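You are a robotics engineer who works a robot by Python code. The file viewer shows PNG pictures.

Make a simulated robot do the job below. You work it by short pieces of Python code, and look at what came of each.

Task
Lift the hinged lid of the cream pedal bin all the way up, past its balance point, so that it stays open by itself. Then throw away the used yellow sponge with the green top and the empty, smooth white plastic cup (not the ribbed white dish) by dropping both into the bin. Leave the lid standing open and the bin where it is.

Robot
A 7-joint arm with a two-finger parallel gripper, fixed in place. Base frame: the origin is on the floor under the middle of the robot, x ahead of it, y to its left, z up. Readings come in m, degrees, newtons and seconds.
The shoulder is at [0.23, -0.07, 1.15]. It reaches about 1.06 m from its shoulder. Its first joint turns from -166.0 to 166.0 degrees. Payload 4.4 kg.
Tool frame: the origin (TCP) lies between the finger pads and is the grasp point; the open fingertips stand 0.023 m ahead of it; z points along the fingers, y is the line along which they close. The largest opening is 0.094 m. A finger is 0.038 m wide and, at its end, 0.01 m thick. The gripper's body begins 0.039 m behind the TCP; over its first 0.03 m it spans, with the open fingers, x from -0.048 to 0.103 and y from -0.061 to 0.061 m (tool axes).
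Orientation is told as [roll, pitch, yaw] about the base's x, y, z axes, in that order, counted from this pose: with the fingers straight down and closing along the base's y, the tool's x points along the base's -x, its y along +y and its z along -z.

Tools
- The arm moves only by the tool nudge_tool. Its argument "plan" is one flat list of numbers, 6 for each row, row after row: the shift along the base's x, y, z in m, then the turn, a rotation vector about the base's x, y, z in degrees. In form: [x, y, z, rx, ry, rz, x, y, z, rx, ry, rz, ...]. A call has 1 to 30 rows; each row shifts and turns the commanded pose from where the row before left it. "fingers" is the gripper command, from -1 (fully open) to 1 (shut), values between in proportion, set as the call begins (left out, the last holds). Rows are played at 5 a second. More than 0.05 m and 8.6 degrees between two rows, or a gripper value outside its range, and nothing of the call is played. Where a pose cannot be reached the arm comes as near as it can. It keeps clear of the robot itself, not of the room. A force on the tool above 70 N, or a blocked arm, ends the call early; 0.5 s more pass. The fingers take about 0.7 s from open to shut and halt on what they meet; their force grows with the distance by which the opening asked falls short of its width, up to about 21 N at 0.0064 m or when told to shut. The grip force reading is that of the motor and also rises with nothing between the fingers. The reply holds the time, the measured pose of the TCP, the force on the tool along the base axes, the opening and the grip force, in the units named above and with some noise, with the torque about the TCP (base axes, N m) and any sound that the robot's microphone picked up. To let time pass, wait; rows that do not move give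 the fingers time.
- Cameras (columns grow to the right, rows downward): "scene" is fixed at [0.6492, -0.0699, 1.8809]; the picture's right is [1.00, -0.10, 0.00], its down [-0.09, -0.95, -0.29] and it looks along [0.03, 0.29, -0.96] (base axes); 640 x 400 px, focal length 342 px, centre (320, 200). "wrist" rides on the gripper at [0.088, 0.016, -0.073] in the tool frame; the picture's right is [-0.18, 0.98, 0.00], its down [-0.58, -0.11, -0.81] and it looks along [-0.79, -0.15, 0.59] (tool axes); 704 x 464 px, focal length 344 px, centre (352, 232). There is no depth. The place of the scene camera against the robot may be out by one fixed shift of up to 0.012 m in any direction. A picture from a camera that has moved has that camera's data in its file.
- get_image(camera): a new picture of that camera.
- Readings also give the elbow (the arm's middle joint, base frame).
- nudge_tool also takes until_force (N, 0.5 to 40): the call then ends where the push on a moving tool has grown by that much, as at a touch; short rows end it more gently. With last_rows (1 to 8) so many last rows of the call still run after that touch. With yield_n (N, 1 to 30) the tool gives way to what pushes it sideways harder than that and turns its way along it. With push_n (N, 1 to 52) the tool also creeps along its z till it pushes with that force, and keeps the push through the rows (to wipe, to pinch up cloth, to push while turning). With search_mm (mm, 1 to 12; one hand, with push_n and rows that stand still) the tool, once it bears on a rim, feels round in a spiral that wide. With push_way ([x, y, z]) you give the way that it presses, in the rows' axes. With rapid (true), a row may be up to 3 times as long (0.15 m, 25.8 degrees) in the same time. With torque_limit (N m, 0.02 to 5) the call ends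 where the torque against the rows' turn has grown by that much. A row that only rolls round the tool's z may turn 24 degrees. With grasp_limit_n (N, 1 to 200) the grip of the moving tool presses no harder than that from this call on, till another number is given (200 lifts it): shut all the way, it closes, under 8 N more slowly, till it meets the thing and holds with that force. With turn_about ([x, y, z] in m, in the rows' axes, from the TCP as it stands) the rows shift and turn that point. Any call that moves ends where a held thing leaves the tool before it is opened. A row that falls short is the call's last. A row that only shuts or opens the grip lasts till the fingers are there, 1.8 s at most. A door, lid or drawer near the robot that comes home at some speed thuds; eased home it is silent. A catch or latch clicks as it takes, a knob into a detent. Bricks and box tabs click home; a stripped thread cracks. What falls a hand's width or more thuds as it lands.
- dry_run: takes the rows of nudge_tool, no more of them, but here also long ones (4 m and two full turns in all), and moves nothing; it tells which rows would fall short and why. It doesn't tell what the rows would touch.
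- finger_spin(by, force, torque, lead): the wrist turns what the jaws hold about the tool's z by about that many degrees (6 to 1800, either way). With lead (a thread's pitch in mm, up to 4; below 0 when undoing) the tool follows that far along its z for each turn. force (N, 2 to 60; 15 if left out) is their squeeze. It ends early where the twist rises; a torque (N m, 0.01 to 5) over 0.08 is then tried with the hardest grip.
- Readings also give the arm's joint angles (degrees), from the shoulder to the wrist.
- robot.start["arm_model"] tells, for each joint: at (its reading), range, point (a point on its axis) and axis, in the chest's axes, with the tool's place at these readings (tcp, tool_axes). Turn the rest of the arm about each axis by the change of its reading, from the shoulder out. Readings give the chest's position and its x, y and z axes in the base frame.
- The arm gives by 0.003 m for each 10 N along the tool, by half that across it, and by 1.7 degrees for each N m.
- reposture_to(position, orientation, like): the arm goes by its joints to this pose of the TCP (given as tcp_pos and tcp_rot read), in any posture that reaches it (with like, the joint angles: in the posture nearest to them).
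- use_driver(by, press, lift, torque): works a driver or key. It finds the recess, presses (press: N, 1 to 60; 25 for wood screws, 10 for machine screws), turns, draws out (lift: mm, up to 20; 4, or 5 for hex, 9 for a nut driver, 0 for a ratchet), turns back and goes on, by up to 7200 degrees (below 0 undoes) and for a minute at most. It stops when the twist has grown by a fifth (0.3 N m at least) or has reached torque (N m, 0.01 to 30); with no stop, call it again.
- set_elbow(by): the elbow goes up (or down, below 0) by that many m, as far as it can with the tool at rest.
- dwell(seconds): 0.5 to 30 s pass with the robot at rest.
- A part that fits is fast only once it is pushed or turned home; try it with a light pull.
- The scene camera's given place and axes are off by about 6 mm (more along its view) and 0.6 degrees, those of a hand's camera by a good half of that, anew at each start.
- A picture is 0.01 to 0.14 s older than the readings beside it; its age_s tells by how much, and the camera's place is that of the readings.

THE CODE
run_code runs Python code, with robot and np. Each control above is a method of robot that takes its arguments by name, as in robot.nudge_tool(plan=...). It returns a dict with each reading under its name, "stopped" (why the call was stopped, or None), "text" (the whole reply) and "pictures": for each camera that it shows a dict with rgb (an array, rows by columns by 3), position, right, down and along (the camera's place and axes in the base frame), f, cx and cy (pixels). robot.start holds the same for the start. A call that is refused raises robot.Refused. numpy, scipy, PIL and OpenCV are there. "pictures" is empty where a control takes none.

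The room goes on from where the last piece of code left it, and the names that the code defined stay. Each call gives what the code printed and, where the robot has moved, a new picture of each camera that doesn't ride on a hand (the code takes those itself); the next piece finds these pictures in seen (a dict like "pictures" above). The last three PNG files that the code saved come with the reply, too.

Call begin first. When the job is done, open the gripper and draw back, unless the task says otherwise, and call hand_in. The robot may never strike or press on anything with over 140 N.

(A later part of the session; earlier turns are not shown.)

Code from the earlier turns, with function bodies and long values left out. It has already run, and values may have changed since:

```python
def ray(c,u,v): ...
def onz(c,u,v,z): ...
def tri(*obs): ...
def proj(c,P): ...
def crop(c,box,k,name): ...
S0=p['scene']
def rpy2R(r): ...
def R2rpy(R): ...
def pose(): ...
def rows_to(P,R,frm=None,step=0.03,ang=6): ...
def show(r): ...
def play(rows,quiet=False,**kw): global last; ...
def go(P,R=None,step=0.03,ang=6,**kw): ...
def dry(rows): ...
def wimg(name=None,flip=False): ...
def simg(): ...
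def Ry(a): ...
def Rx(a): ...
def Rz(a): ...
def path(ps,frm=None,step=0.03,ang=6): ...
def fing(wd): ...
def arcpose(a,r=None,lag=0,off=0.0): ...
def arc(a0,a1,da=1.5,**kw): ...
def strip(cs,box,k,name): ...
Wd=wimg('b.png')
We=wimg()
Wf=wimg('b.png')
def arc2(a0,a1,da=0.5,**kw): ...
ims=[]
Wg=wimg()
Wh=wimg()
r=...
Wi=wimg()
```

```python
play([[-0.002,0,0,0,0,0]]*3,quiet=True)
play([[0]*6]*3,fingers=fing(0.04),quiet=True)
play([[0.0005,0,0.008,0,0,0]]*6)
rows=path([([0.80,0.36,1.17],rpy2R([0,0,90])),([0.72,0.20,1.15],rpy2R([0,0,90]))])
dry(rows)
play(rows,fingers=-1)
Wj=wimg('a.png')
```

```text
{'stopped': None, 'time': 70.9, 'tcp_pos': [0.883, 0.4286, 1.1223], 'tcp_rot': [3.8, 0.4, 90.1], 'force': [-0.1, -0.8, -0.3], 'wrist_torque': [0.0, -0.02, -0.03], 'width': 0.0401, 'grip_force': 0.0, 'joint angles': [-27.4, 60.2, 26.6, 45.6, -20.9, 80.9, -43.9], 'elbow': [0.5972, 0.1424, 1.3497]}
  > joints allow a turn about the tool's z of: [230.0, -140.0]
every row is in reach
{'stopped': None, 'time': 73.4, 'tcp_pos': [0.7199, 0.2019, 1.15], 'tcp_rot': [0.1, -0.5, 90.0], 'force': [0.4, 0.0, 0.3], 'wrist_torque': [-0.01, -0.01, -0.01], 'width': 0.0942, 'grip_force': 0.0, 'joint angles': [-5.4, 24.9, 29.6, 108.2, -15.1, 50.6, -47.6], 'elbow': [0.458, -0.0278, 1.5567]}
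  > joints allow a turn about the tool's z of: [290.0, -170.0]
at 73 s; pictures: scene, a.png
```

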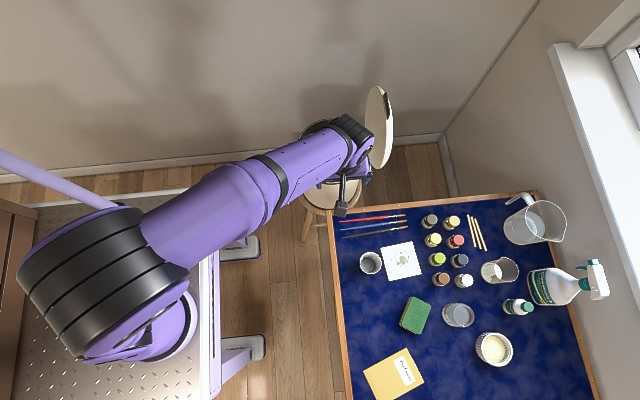

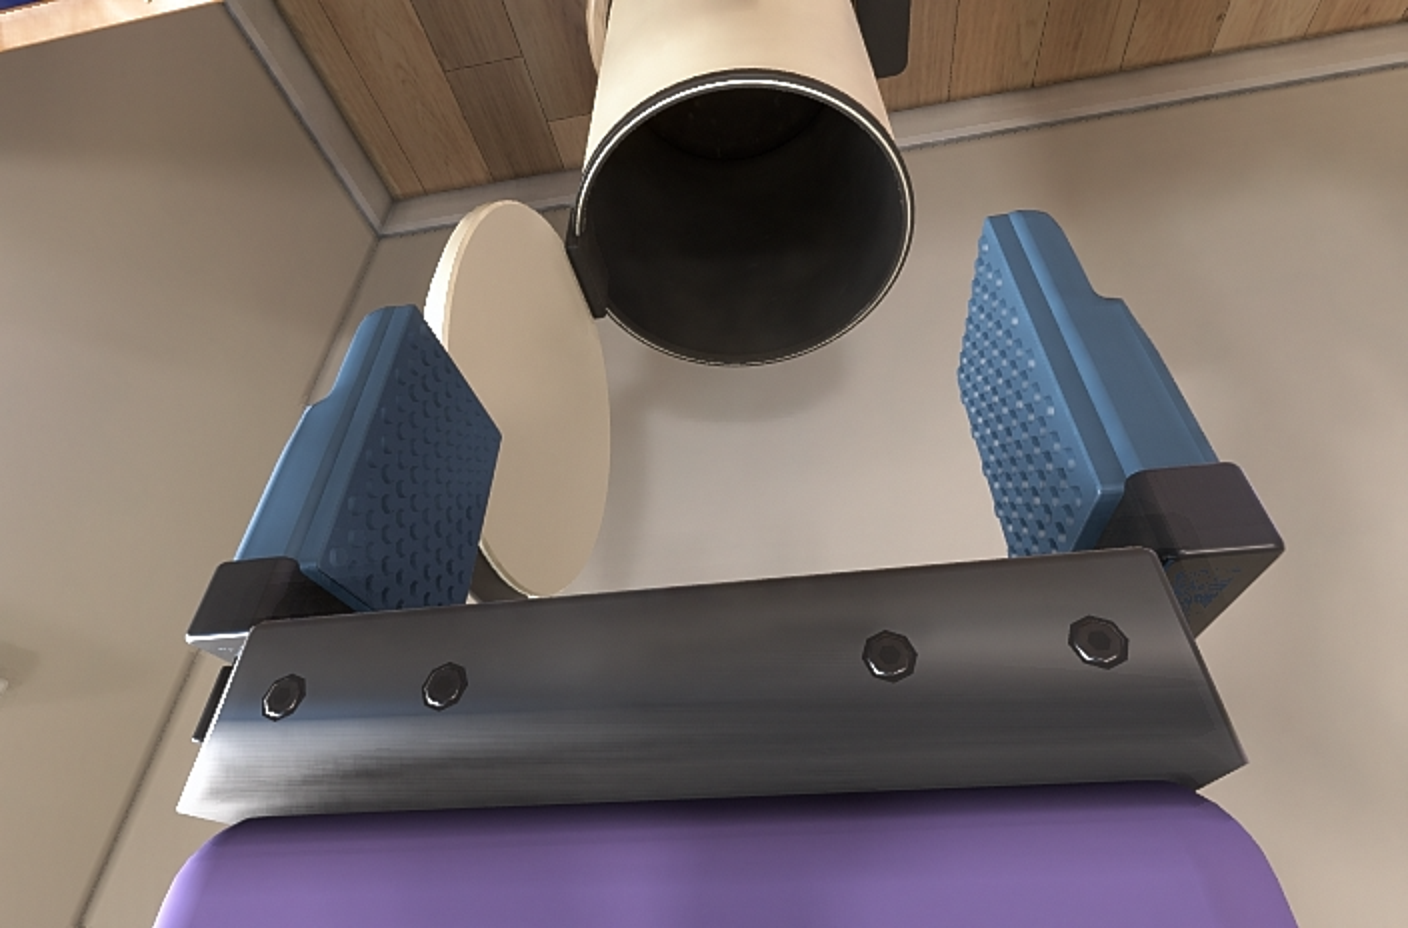

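```python
print('sponge',[onz(S0,320+u/4,180+v/4,0.775) for u,v in((368,464),(447,500),(400,620),(322,583))])
print('cup',onz(S0,320+203/4,180+332/4,0.82))
go([0.68,-0.02,1.02],rpy2R([0,15,0]))
T1=wimg('a.png',True)
go([0.76,-0.10,0.95],rpy2R([0,20,20]))
T2=wimg('b.png',True)
```

```text
sponge [array([ 0.9362, -0.0777,  0.775 ]), array([ 0.9924, -0.1101,  0.775 ]), array([ 0.9407, -0.192 ,  0.775 ]), array([ 0.8864, -0.1604,  0.775 ])]
cup [0.8154 0.0311 0.82  ]
{'stopped': None, 'time': 77.0, 'tcp_pos': [0.6797, -0.0229, 1.0204], 'tcp_rot': [-0.1, 15.3, -0.1], 'force': [0.2, 0.6, -0.1], 'wrist_torque': [0.0, -0.02, 0.03], 'width': 0.0942, 'grip_force': 0.0, 'joint angles': [-1.7, 29.4, 4.6, 122.4, -1.1, 43.5, 7.0], 'elbow': [0.4953, -0.0605, 1.5345]}
  > joints allow a turn about the tool's z of: [230.0, -240.0]
{'stopped': None, 'time': 78.4, 'tcp_pos': [0.7603, -0.0998, 0.9483], 'tcp_rot': [0.3, 20.1, 20.0], 'force': [-0.9, 0.8, 0.2], 'wrist_torque': [-0.05, 0.03, -0.01], 'width': 0.0942, 'grip_force': 0.0, 'joint angles': [4.1, 43.6, 4.2, 107.9, -13.1, 48.4, -10.3], 'elbow': [0.5792, -0.0934, 1.4598]}
  > joints allow a turn about the tool's z of: [250.0, -200.0]
at 78 s; pictures: scene, a.png, b.png
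```

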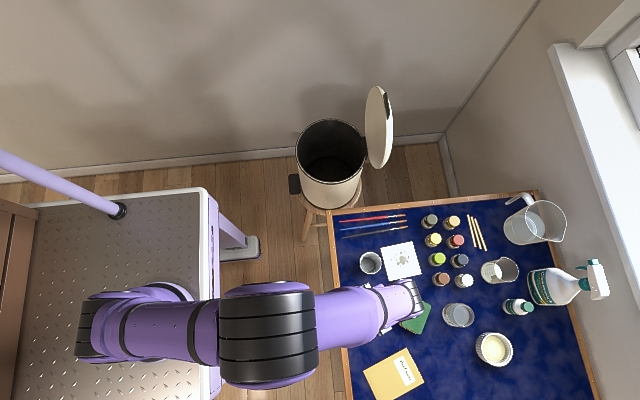

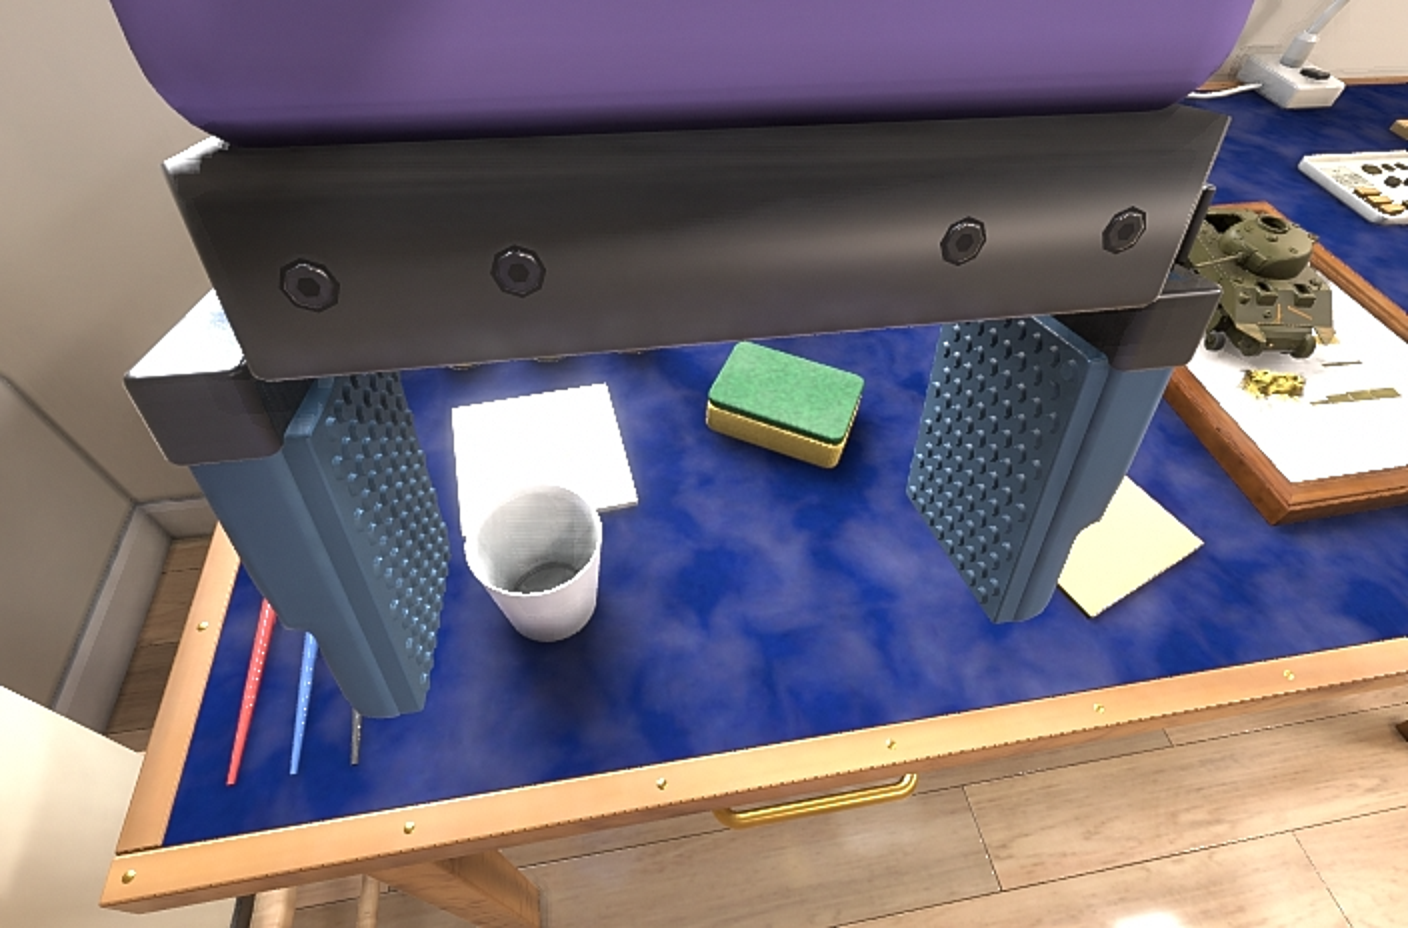

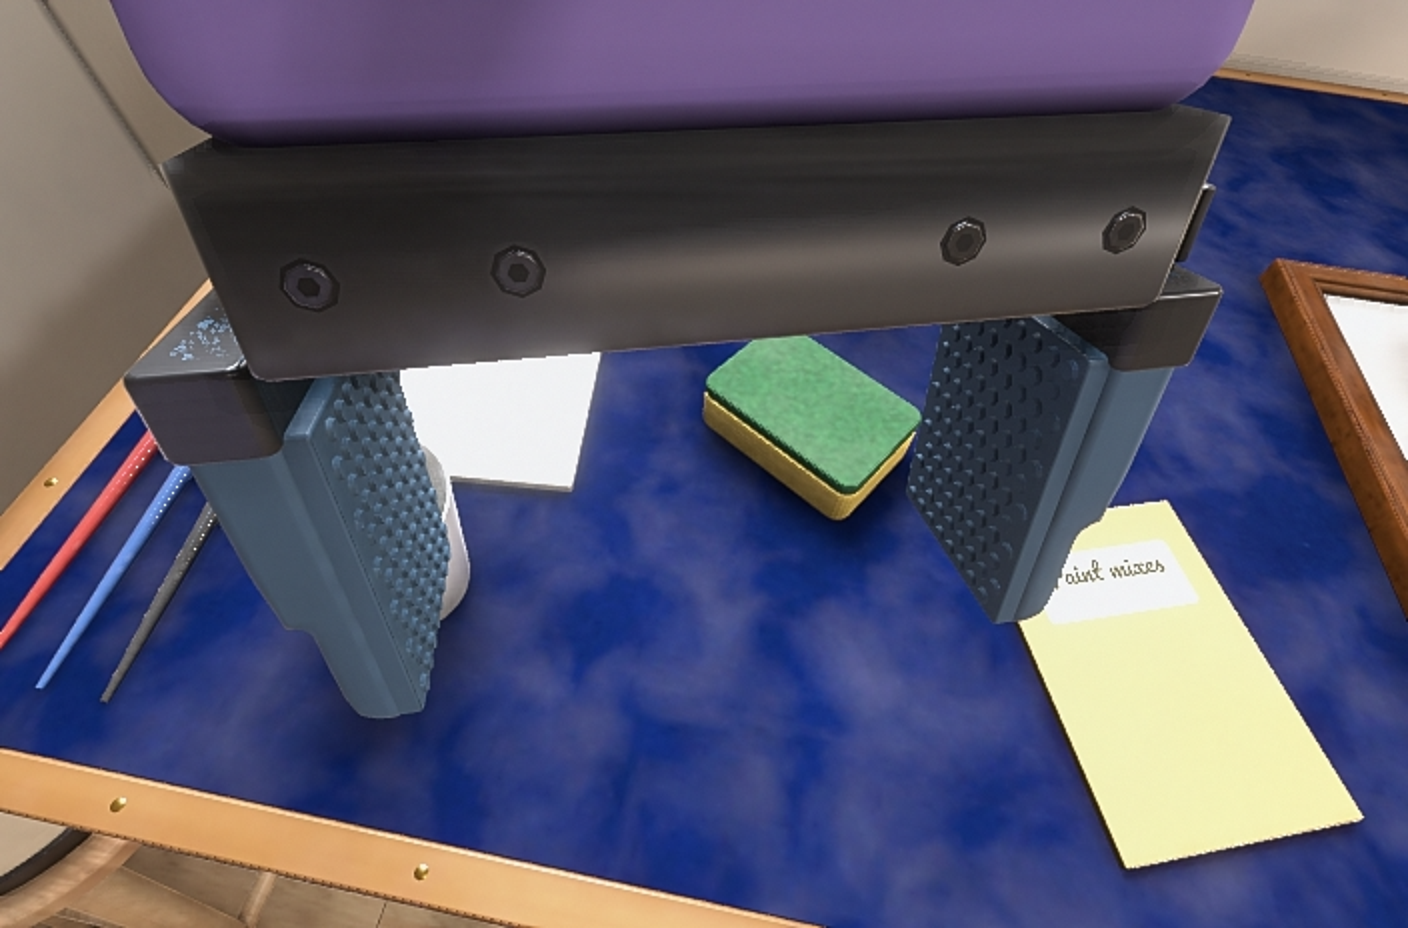

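```python
def F(c,U,V): return (c,(1408-U)/2,(928-V)/2)
go([0.885,-0.225,0.92],rpy2R([0,10,59]))
T3=wimg('a.png',True)
print(tri(F(T1,840,445),F(T2,848,495),(S0,320+316/4,180+584/4)))
print(tri(F(T1,706,400),F(T2,703,386),(S0,320+366/4,180+461/4)))
print(tri(F(T1,866,380),F(T2,924,415),(S0,320+400/4,180+622/4)))
print('bottom',tri(F(T1,832,468),F(T2,838,521)))
print('table',tri(F(T1,408,827),F(T2,118,804)),tri(F(T1,660,783),F(T2,421,872)),tri(F(T1,355,764),F(T2,104,701)))
```

```text
{'stopped': None, 'time': 80.9, 'tcp_pos': [0.8855, -0.224, 0.9201], 'tcp_rot': [-0.5, 10.1, 59.3], 'force': [0.5, -0.2, 0.1], 'wrist_torque': [0.0, 0.02, 0.03], 'width': 0.0942, 'grip_force': 0.1, 'joint angles': [17.9, 53.1, 10.9, 90.0, -27.2, 43.6, -49.6], 'elbow': [0.611, -0.1852, 1.3999]}
  > joints allow a turn about the tool's z of: [280.0, -140.0]
(array([ 0.8802, -0.1598,  0.7785]), [0.0016142177660264656, 0.002389037572328224, 0.0009561759005399997])
(array([ 0.9336, -0.0796,  0.7754]), [0.0037585770936557224, 0.002209477814133252, 0.004465970817672442])
(array([ 0.9379, -0.1952,  0.7769]), [0.003598879054423958, 0.0020270877604274097, 0.002795795825643072])
bottom (array([ 0.8715, -0.1559,  0.7668]), [0.00041840439620589387, 0.0004184043962062283])
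table (array([0.7044, 0.0979, 0.7527]), [0.0007043651690233616, 0.0007043651690232357]) (array([ 0.7033, -0.0195,  0.7555]), [0.0005314548131146287, 0.0005314548131146731]) (array([0.7364, 0.1244, 0.7547]), [0.0005813659562396127, 0.0005813659562397451])
at 81 s; pictures: scene, a.png
```

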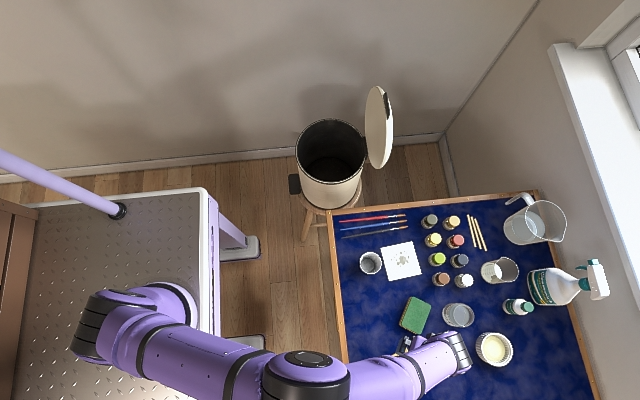

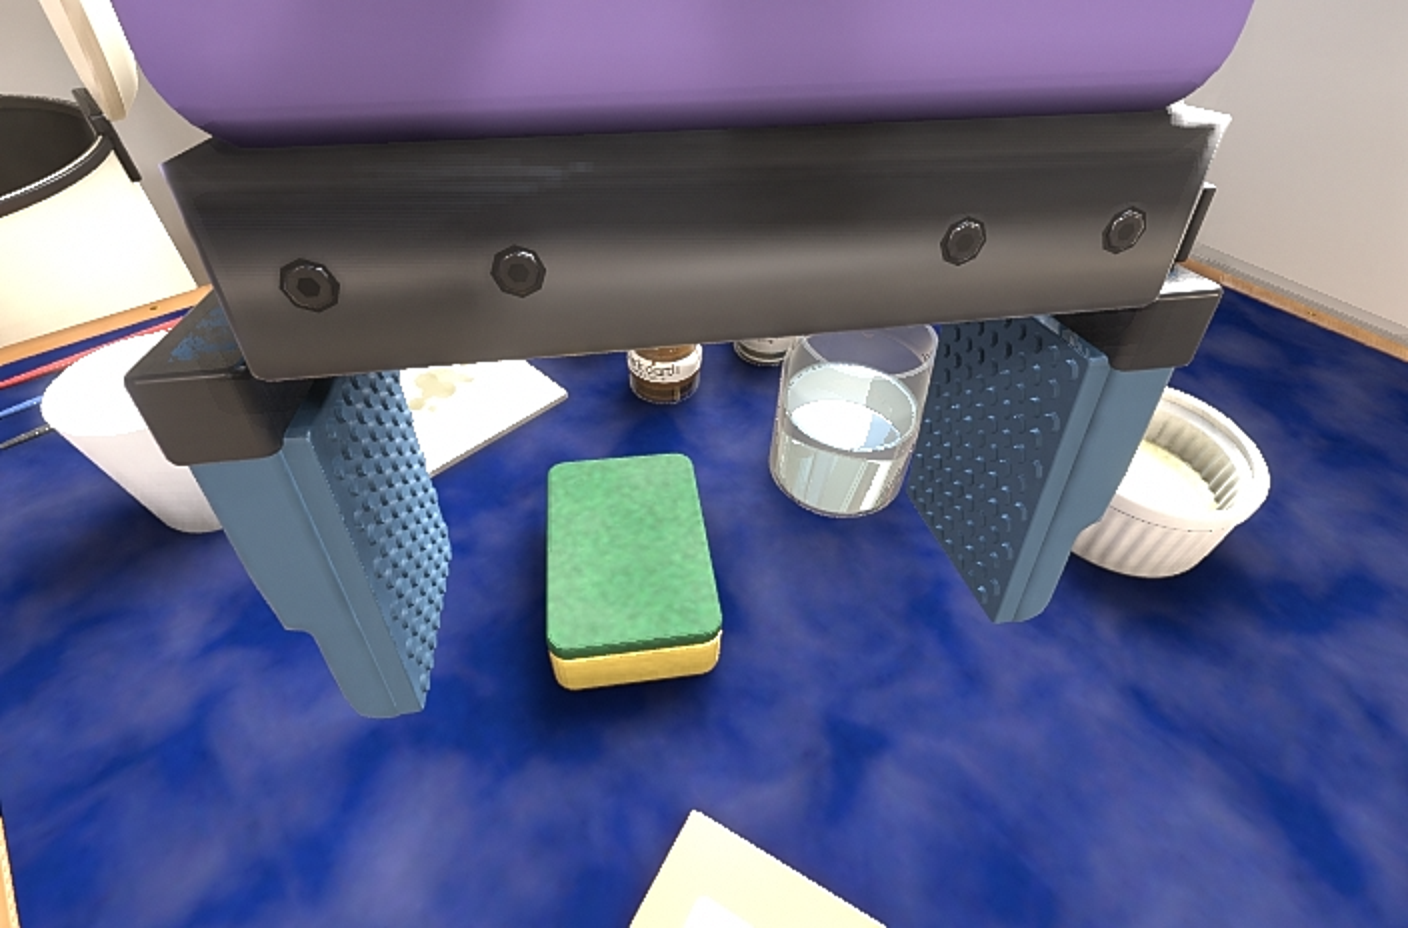

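```python
for nm,ob in dict(nl=[F(T1,840,444),F(T2,848,493),F(T3,547,649)],nr=[F(T1,866,378),F(T2,924,414),F(T3,724,631)],fl=[F(T1,706,400),F(T2,703,386),F(T3,547,463)],fr=[F(T1,740,340),F(T3,690,452)]).items(): print(nm,tri(*ob))
for z in(0.775,0.78,0.785):
    c=np.array([onz(*F(T3,U,V),z) for U,V in((547,649),(724,631),(690,452),(547,463))]); print(z,c,c.mean(0))
print('glass base',onz(*F(T3,838,517),0.75),onz(*F(T3,770,465),0.75),onz(*F(T3,905,480),0.75))
print('glass scene',onz(S0,320+540/4,180+540/4,0.75),onz(S0,320+572/4,180+542/4,0.83))
print('sponge bottom', onz(*F(T3,565,690),0.75),onz(*F(T3,715,672),0.75))
print('book corner',tri(F(T3,694,811),F(T2,1166,501),F(T1,1127,476)))
print('tile corner',tri(F(T3,567,394),F(T1,606,384)))
```

```text
nl (array([ 0.8776, -0.1575,  0.7844]), [0.0016642780681525692, 0.0016639984018726609, 0.001898825499375377])
nr (array([ 0.9304, -0.1924,  0.7862]), [0.0018079298412386432, 0.0021440642850189032, 0.0012156613878364852])
fl (array([ 0.9259, -0.0808,  0.7848]), [0.0004595838753424244, 0.0023166908463540764, 0.002312879196065483])
fr (array([ 0.98  , -0.1156,  0.7871]), [0.0006711147654972153, 0.0006711147654972559])
0.775 [[ 0.8813 -0.1514  0.775 ]
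 [ 0.9367 -0.1876  0.775 ]
 [ 0.9888 -0.1061  0.775 ]
 [ 0.9323 -0.0701  0.775 ]] [ 0.9348 -0.1288  0.775 ]
0.78 [[ 0.8803 -0.1541  0.78  ]
 [ 0.9345 -0.1896  0.78  ]
 [ 0.9855 -0.1098  0.78  ]
 [ 0.9302 -0.0745  0.78  ]] [ 0.9326 -0.132   0.78  ]
0.785 [[ 0.8793 -0.1569  0.785 ]
 [ 0.9323 -0.1916  0.785 ]
 [ 0.9821 -0.1135  0.785 ]
 [ 0.9281 -0.079   0.785 ]] [ 0.9304 -0.1352  0.785 ]
glass base [ 1.0329 -0.167   0.75  ] [ 1.0318 -0.1209  0.75  ] [ 1.0789 -0.1726  0.75  ]
glass scene [ 1.067  -0.1475  0.75  ] [ 1.0604 -0.1456  0.83  ]
sponge bottom [ 0.8822 -0.1572  0.75  ] [ 0.9324 -0.1893  0.75  ]
book corner (array([ 0.8336, -0.2564,  0.8557]), [0.034864091261647426, 0.015745967294836426, 0.049790893226698864])
tile corner (array([ 0.9752, -0.0183,  0.7596]), [0.00015944531168492096, 0.00015944531168478207])
at 81 s; pictures: none, as the robot has not moved
```

```python
Rs=rpy2R([0,0,58])
G=np.array([0.926,-0.1425,0.779])
go(G+[0,0,0.075],Rs,step=0.02)
T4=wimg('a.png',True)
print(tri(F(T3,547,649),(T4,352,100))[0]*0, [onz(T4,352,232,0.785)])
```

```text
{'stopped': None, 'time': 83.2, 'tcp_pos': [0.9262, -0.1444, 0.8558], 'tcp_rot': [0.6, 0.0, 58.0], 'force': [0.7, -0.5, -1.0], 'wrist_torque': [0.03, 0.01, -0.01], 'width': 0.0942, 'grip_force': 0.2, 'joint angles': [16.3, 61.2, 16.0, 84.5, -22.7, 37.9, -48.0], 'elbow': [0.6463, -0.1762, 1.3376]}
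  > joints allow a turn about the tool's z of: [280.0, -150.0]
[ 0. -0.  0.] [array([ 0.9966, -0.0648,  0.785 ])]
at 83 s; pictures: scene, a.png
```

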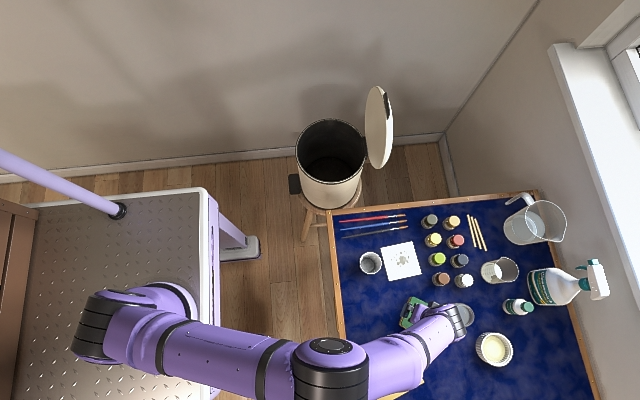

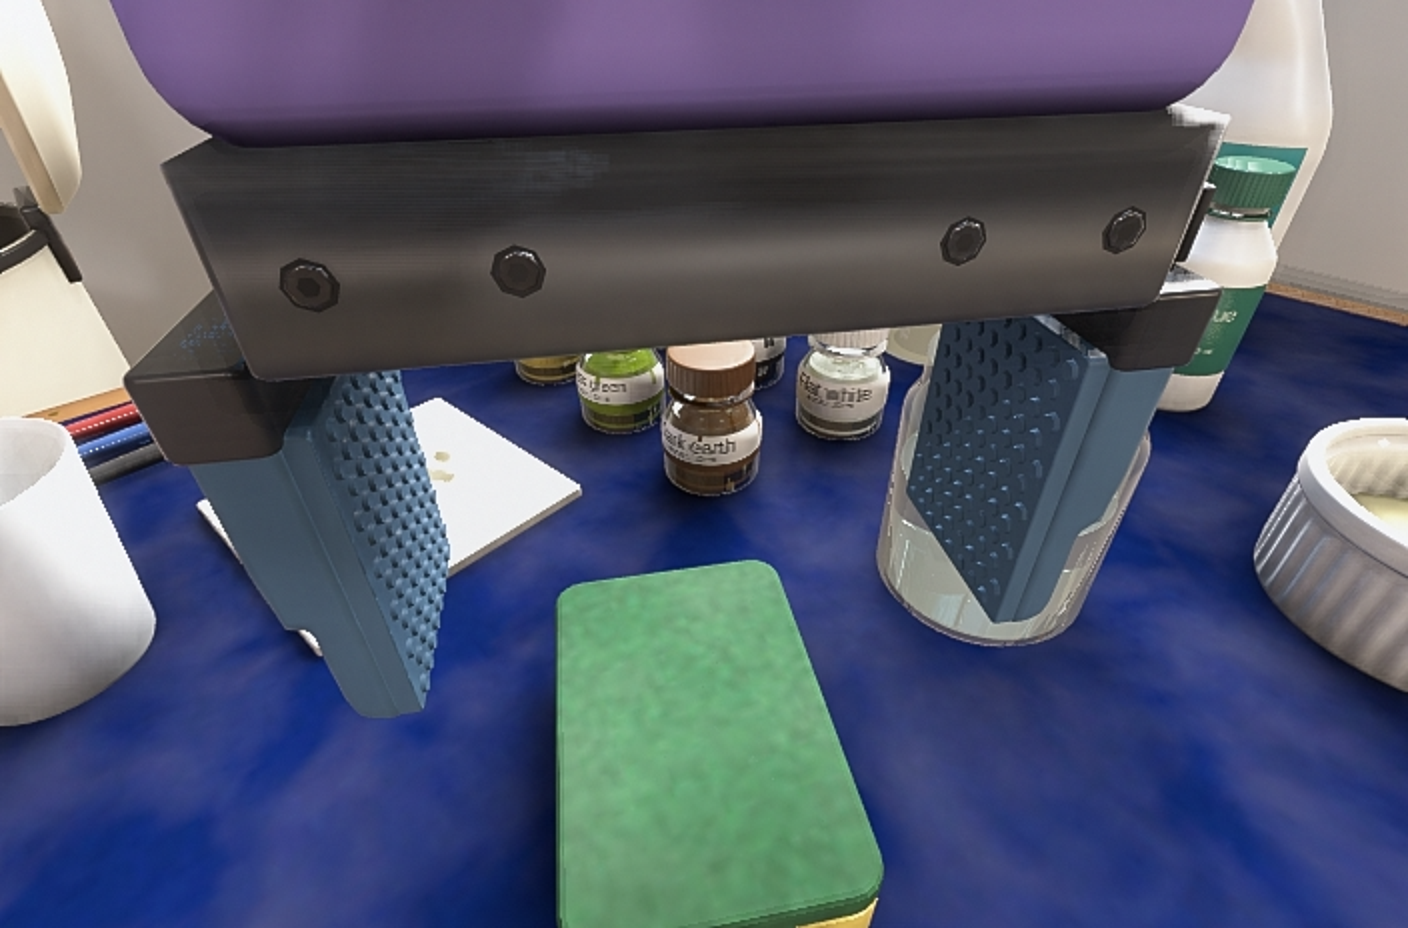

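```python
print(tri(F(T3,690,452),F(T4,772,556)),tri(F(T3,547,463),F(T4,556,587)),tri(F(T3,724,631),F(T4,892,888)))
e=np.array([onz(*F(T4,U,V),0.784) for U,V in((557,620),(560,900),(790,600),(876,850))])
P,R=pose(); print((e-G)@Rs)
go(G+[0,0,0.03],Rs,step=0.01,until_force=4,quiet=True)
go(G,Rs,step=0.005,until_force=4)
T5=wimg('a.png',True)
```

```text
(array([ 0.9927, -0.1017,  0.7691]), [1.0410640015645206e-05, 1.0410640015427942e-05]) (array([ 0.937 , -0.0583,  0.762 ]), [0.000808072198954086, 0.0008080721989539521]) (array([ 0.9354, -0.1881,  0.7757]), [0.0009122071501579284, 0.0009122071501578429])
[[-0.0425  0.0333 -0.005 ]
 [ 0.0273  0.0338 -0.005 ]
 [-0.0372 -0.0305 -0.005 ]
 [ 0.0301 -0.0284 -0.005 ]]
{'stopped': None, 'time': 87.5, 'tcp_pos': [0.927, -0.1423, 0.7789], 'tcp_rot': [0.2, 0.0, 58.0], 'force': [0.9, 1.6, 0.4], 'wrist_torque': [0.04, -0.03, 0.02], 'width': 0.0942, 'grip_force': 0.0, 'joint angles': [14.5, 68.7, 13.8, 80.9, -24.0, 33.5, -47.0], 'elbow': [0.6683, -0.1686, 1.2819]}
  > joints allow a turn about the tool's z of: [280.0, -150.0]
at 88 s; pictures: scene, a.png
```

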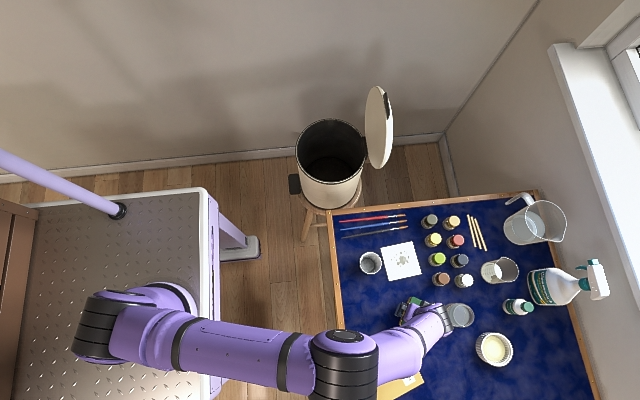

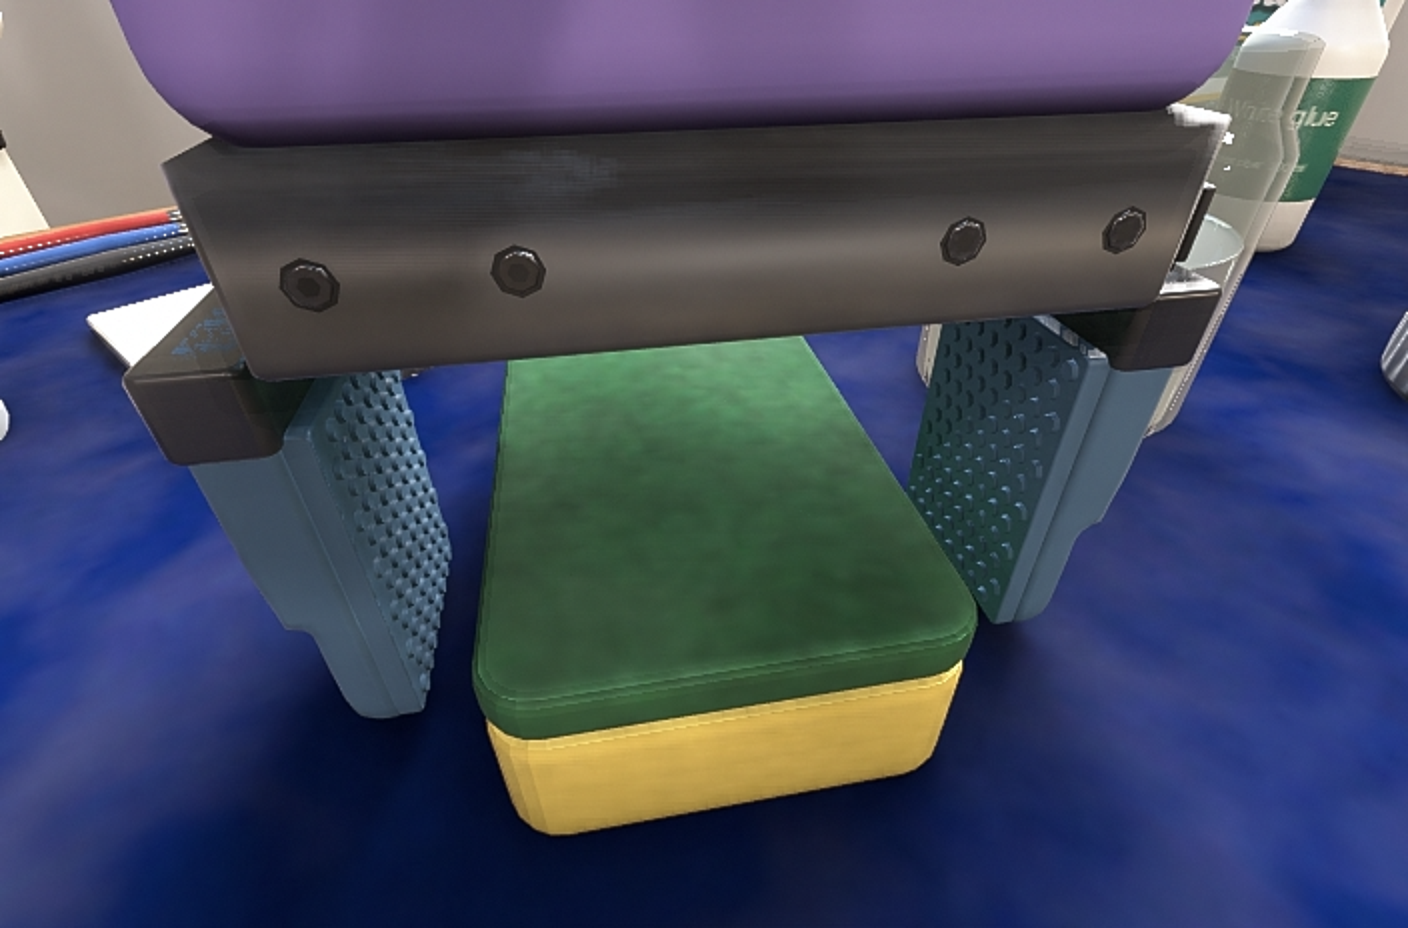

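```python
play([[0]*6]*6,fingers=1,grasp_limit_n=8)
go(G+[0,0,0.03],Rs,step=0.008,quiet=True)
go(G+[0,0,0.17],Rs,step=0.02)
T6=wimg('a.png',True)
# bin rim from the scene picture and the wrist picture
Sx=simg()
print([onz(Sx,u,v,0.797) for u,v in((296,151),(366,151),(331,118.5),(331,184))])
print([onz(Wj,u/2,v/2,0.797) for u,v in((580,215),(910,215),(745,82),(735,363))])
```

```text
{'stopped': None, 'time': 91.4, 'tcp_pos': [0.9272, -0.1424, 0.7789], 'tcp_rot': [0.3, 0.0, 58.0], 'force': [-1.2, -0.1, 1.0], 'wrist_torque': [0.02, -0.01, 0.0], 'width': 0.0545, 'grip_force': 6.6, 'joint angles': [14.7, 68.7, 14.0, 80.8, -23.9, 33.6, -47.2], 'elbow': [0.6675, -0.1736, 1.2801]}
  > mean force: [-0.21, 0.0, 0.35]
  > joints allow a turn about the tool's z of: [280.0, -150.0]
{'stopped': None, 'time': 94.7, 'tcp_pos': [0.9255, -0.1423, 0.9493], 'tcp_rot': [-0.1, -0.1, 58.0], 'force': [-0.2, -0.1, -0.9], 'wrist_torque': [0.0, -0.04, -0.01], 'width': 0.0537, 'grip_force': 6.6, 'joint angles': [17.5, 52.8, 17.9, 86.9, -20.6, 43.4, -49.2], 'elbow': [0.6105, -0.1757, 1.4011]}
  > joints allow a turn about the tool's z of: [270.0, -150.0]
[array([0.6148, 0.4379, 0.797 ]), array([0.8557, 0.4147, 0.797 ]), array([0.7486, 0.5519, 0.797 ]), array([0.7226, 0.3061, 0.797 ])]
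[array([0.8423, 0.381 , 0.797 ]), array([0.6152, 0.424 , 0.797 ]), array([0.7164, 0.3133, 0.797 ]), array([0.7576, 0.5466, 0.797 ])]
at 95 s; pictures: scene, a.png
```

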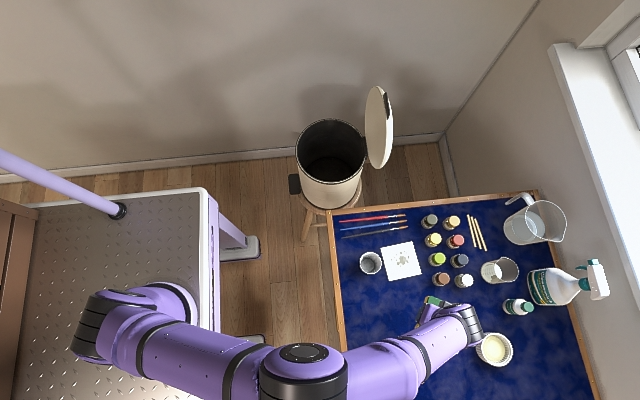

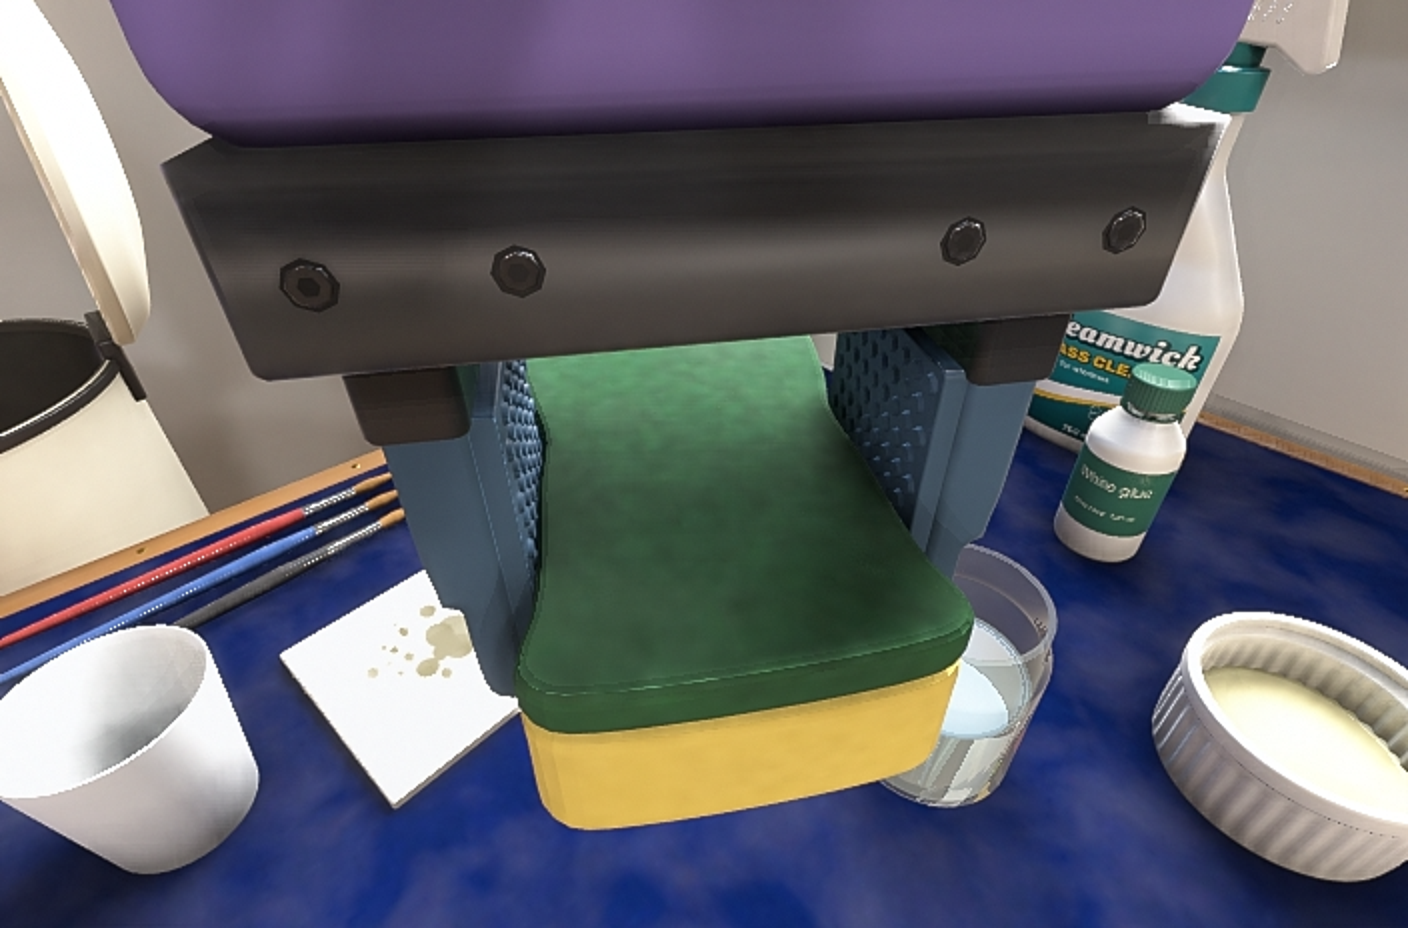

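```python
Rd=rpy2R([0,0,20])
rows=path([([0.73,0.15,0.96],rpy2R([0,0,30])),([0.722,0.428,0.93],Rd)],step=0.025)
dry(rows+path([([0.722,0.428,0.795],Rd)],frm=(np.array([0.722,0.428,0.93]),Rd)))
play(rows)
T7=wimg('a.png',True)
```

```text
Traceback (most recent call last):
  File "code25", line 4, in <module>
    dry(rows+path([([0.722,0.428,0.795],Rd)],frm=(np.array([0.722,0.428,0.93]),Rd)))
    ~~~^^^^^^^^^^^^^^^^^^^^^^^^^^^^^^^^^^^^^^^^^^^^^^^^^^^^^^^^^^^^^^^^^^^^^^^^^^^^^
  File "code3", line 27, in dry
    r=robot.dry_run(plan=[float(x) for row in rows for x in row]); print(r['text'])
Refused: plan must be a list of 6 to 180 entries
at 95 s; pictures: none, as the robot has not moved
```

```python
ps=[([0.73,0.15,0.96],rpy2R([0,0,30])),([0.722,0.428,0.93],Rd)]
dry(path(ps+[([0.722,0.428,0.795],Rd)],step=0.1,ang=30))
play(path(ps,step=0.025))
T7=wimg('a.png',True)
```

```text
every row is in reach
{'stopped': None, 'time': 101.4, 'tcp_pos': [0.724, 0.4265, 0.9295], 'tcp_rot': [0.3, 0.3, 19.8], 'force': [0.7, 0.7, -0.2], 'wrist_torque': [-0.02, 0.01, 0.01], 'width': 0.0537, 'grip_force': 7.0, 'joint angles': [-41.9, 53.4, 5.0, 86.2, -5.8, 40.8, 29.7], 'elbow': [0.5267, 0.1983, 1.3947]}
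  > joints allow a turn about the tool's z of: [190.0, -240.0]
at 101 s; pictures: scene, a.png
```

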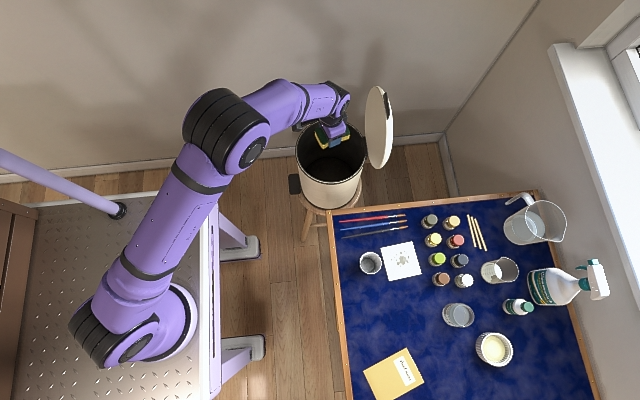

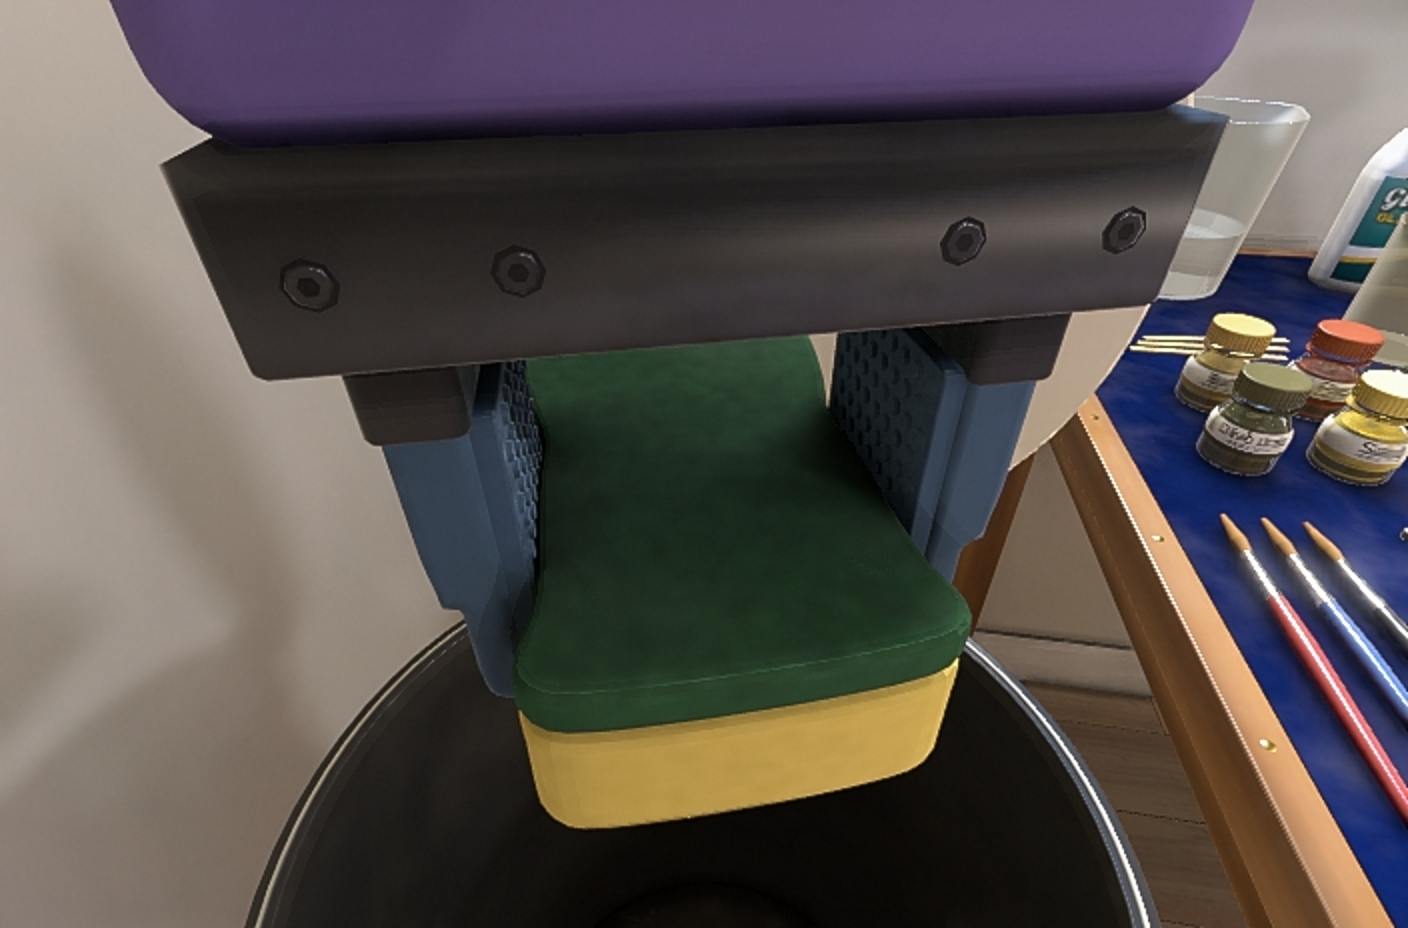

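```python
go([0.722,0.428,0.84],Rd,step=0.015,quiet=True)
r=go([0.722,0.428,0.80],Rd,step=0.005,until_force=4)
if not r['stopped']:
    play([[0]*6]*6,fingers=-1)
    go([0.715,0.42,0.95],Rd,step=0.02)
T8=wimg('a.png',True)
```

```text
{'stopped': None, 'time': 105.6, 'tcp_pos': [0.7219, 0.4288, 0.7999], 'tcp_rot': [-0.1, 0.5, 20.0], 'force': [-0.3, -0.1, -0.4], 'wrist_torque': [0.01, 0.03, -0.01], 'width': 0.0537, 'grip_force': 6.3, 'joint angles': [-42.9, 65.7, 3.9, 81.8, -6.5, 33.1, 30.0], 'elbow': [0.5548, 0.2318, 1.3055]}
  > joints allow a turn about the tool's z of: [180.0, -240.0]
{'stopped': None, 'time': 107.7, 'tcp_pos': [0.723, 0.4283, 0.8006], 'tcp_rot': [0.2, 0.2, 19.9], 'force': [-0.4, -0.5, 0.0], 'wrist_torque': [0.01, 0.0, -0.04], 'width': 0.094, 'grip_force': 0.0, 'joint angles': [-42.6, 65.7, 4.2, 81.9, -6.4, 32.7, 29.7], 'elbow': [0.5524, 0.2341, 1.3032]}
  > mean force: [-0.1, -0.29, 0.08]
  > joints allow a turn about the tool's z of: [180.0, -240.0]
  > heard: thud
{'stopped': None, 'time': 109.7, 'tcp_pos': [0.7147, 0.4214, 0.949], 'tcp_rot': [0.0, 0.1, 20.1], 'force': [-0.7, -0.6, -0.7], 'wrist_torque': [-0.02, 0.0, -0.03], 'width': 0.094, 'grip_force': 0.1, 'joint angles': [-42.3, 50.7, 4.7, 88.7, -5.6, 40.9, 29.6], 'elbow': [0.5134, 0.1925, 1.4122]}
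  > joints allow a turn about the tool's z of: [190.0, -240.0]
at 110 s; pictures: scene, a.png
```

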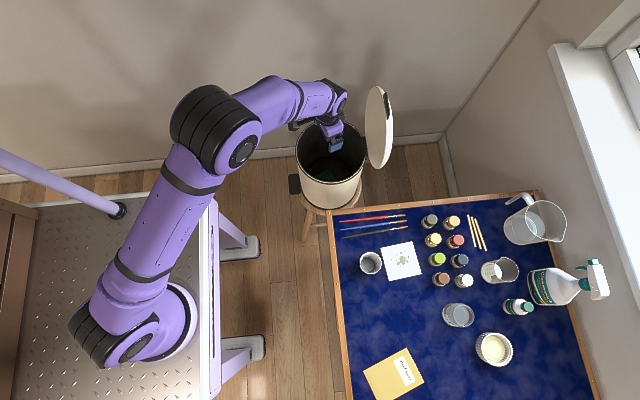

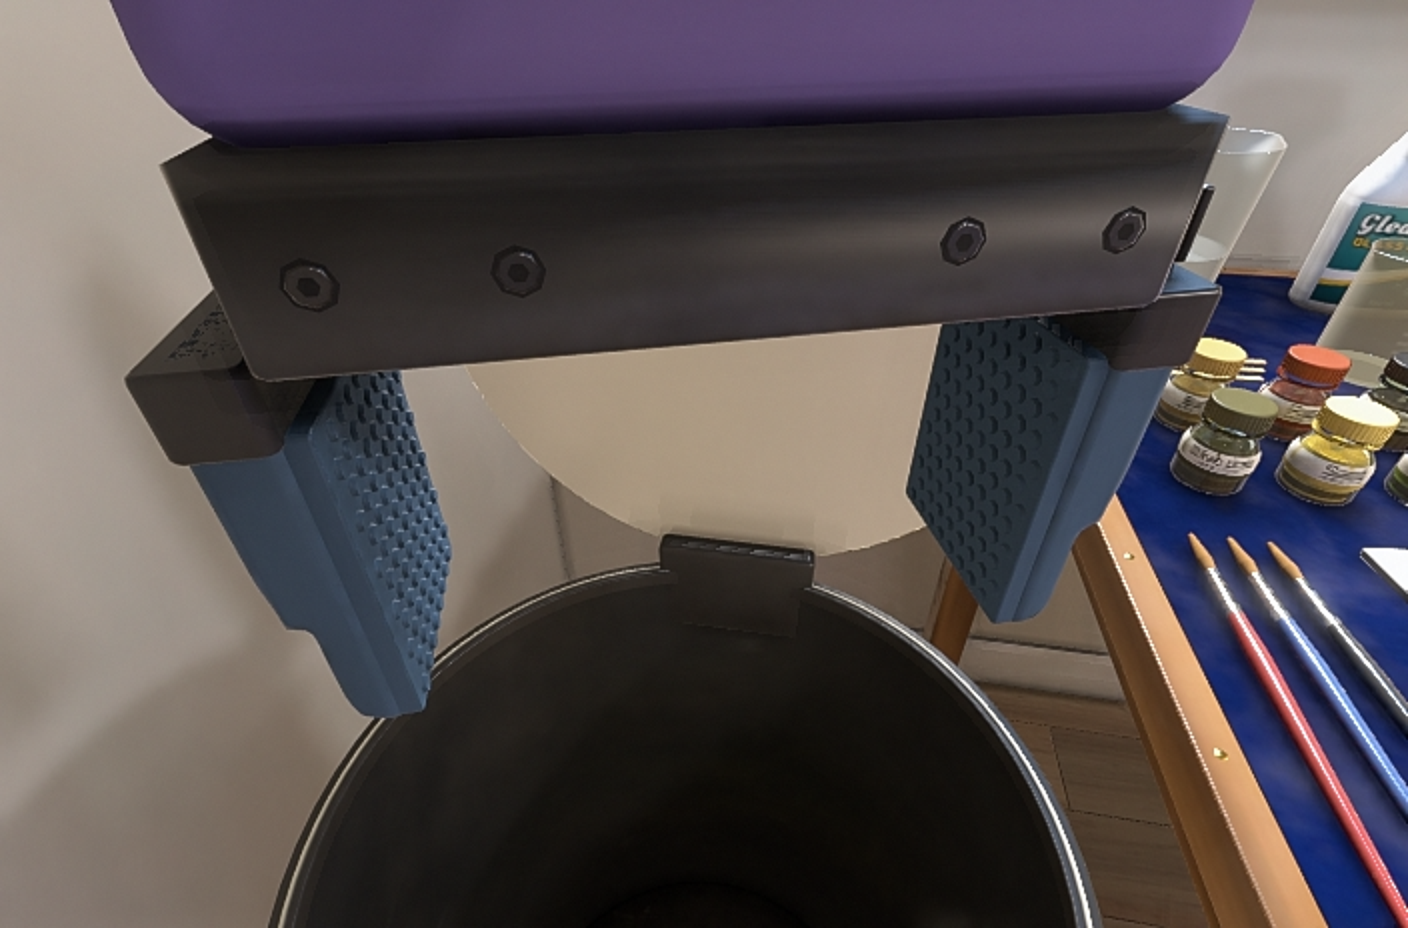

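```python
play(path([([0.72,0.20,0.97],rpy2R([0,0,10])),([0.765,0.03,0.93],rpy2R([0,8,0]))],step=0.025))
T9=wimg('a.png',True)
```

```text
{'stopped': None, 'time': 113.6, 'tcp_pos': [0.7657, 0.0304, 0.93], 'tcp_rot': [0.3, 7.9, -0.3], 'force': [0.4, -0.2, 1.2], 'wrist_torque': [0.0, 0.0, 0.01], 'width': 0.094, 'grip_force': 0.1, 'joint angles': [-7.6, 43.2, 3.1, 111.2, -1.1, 33.4, 11.2], 'elbow': [0.5752, -0.0241, 1.4617]}
  > joints allow a turn about the tool's z of: [220.0, -240.0]
at 114 s; pictures: scene, a.png
```

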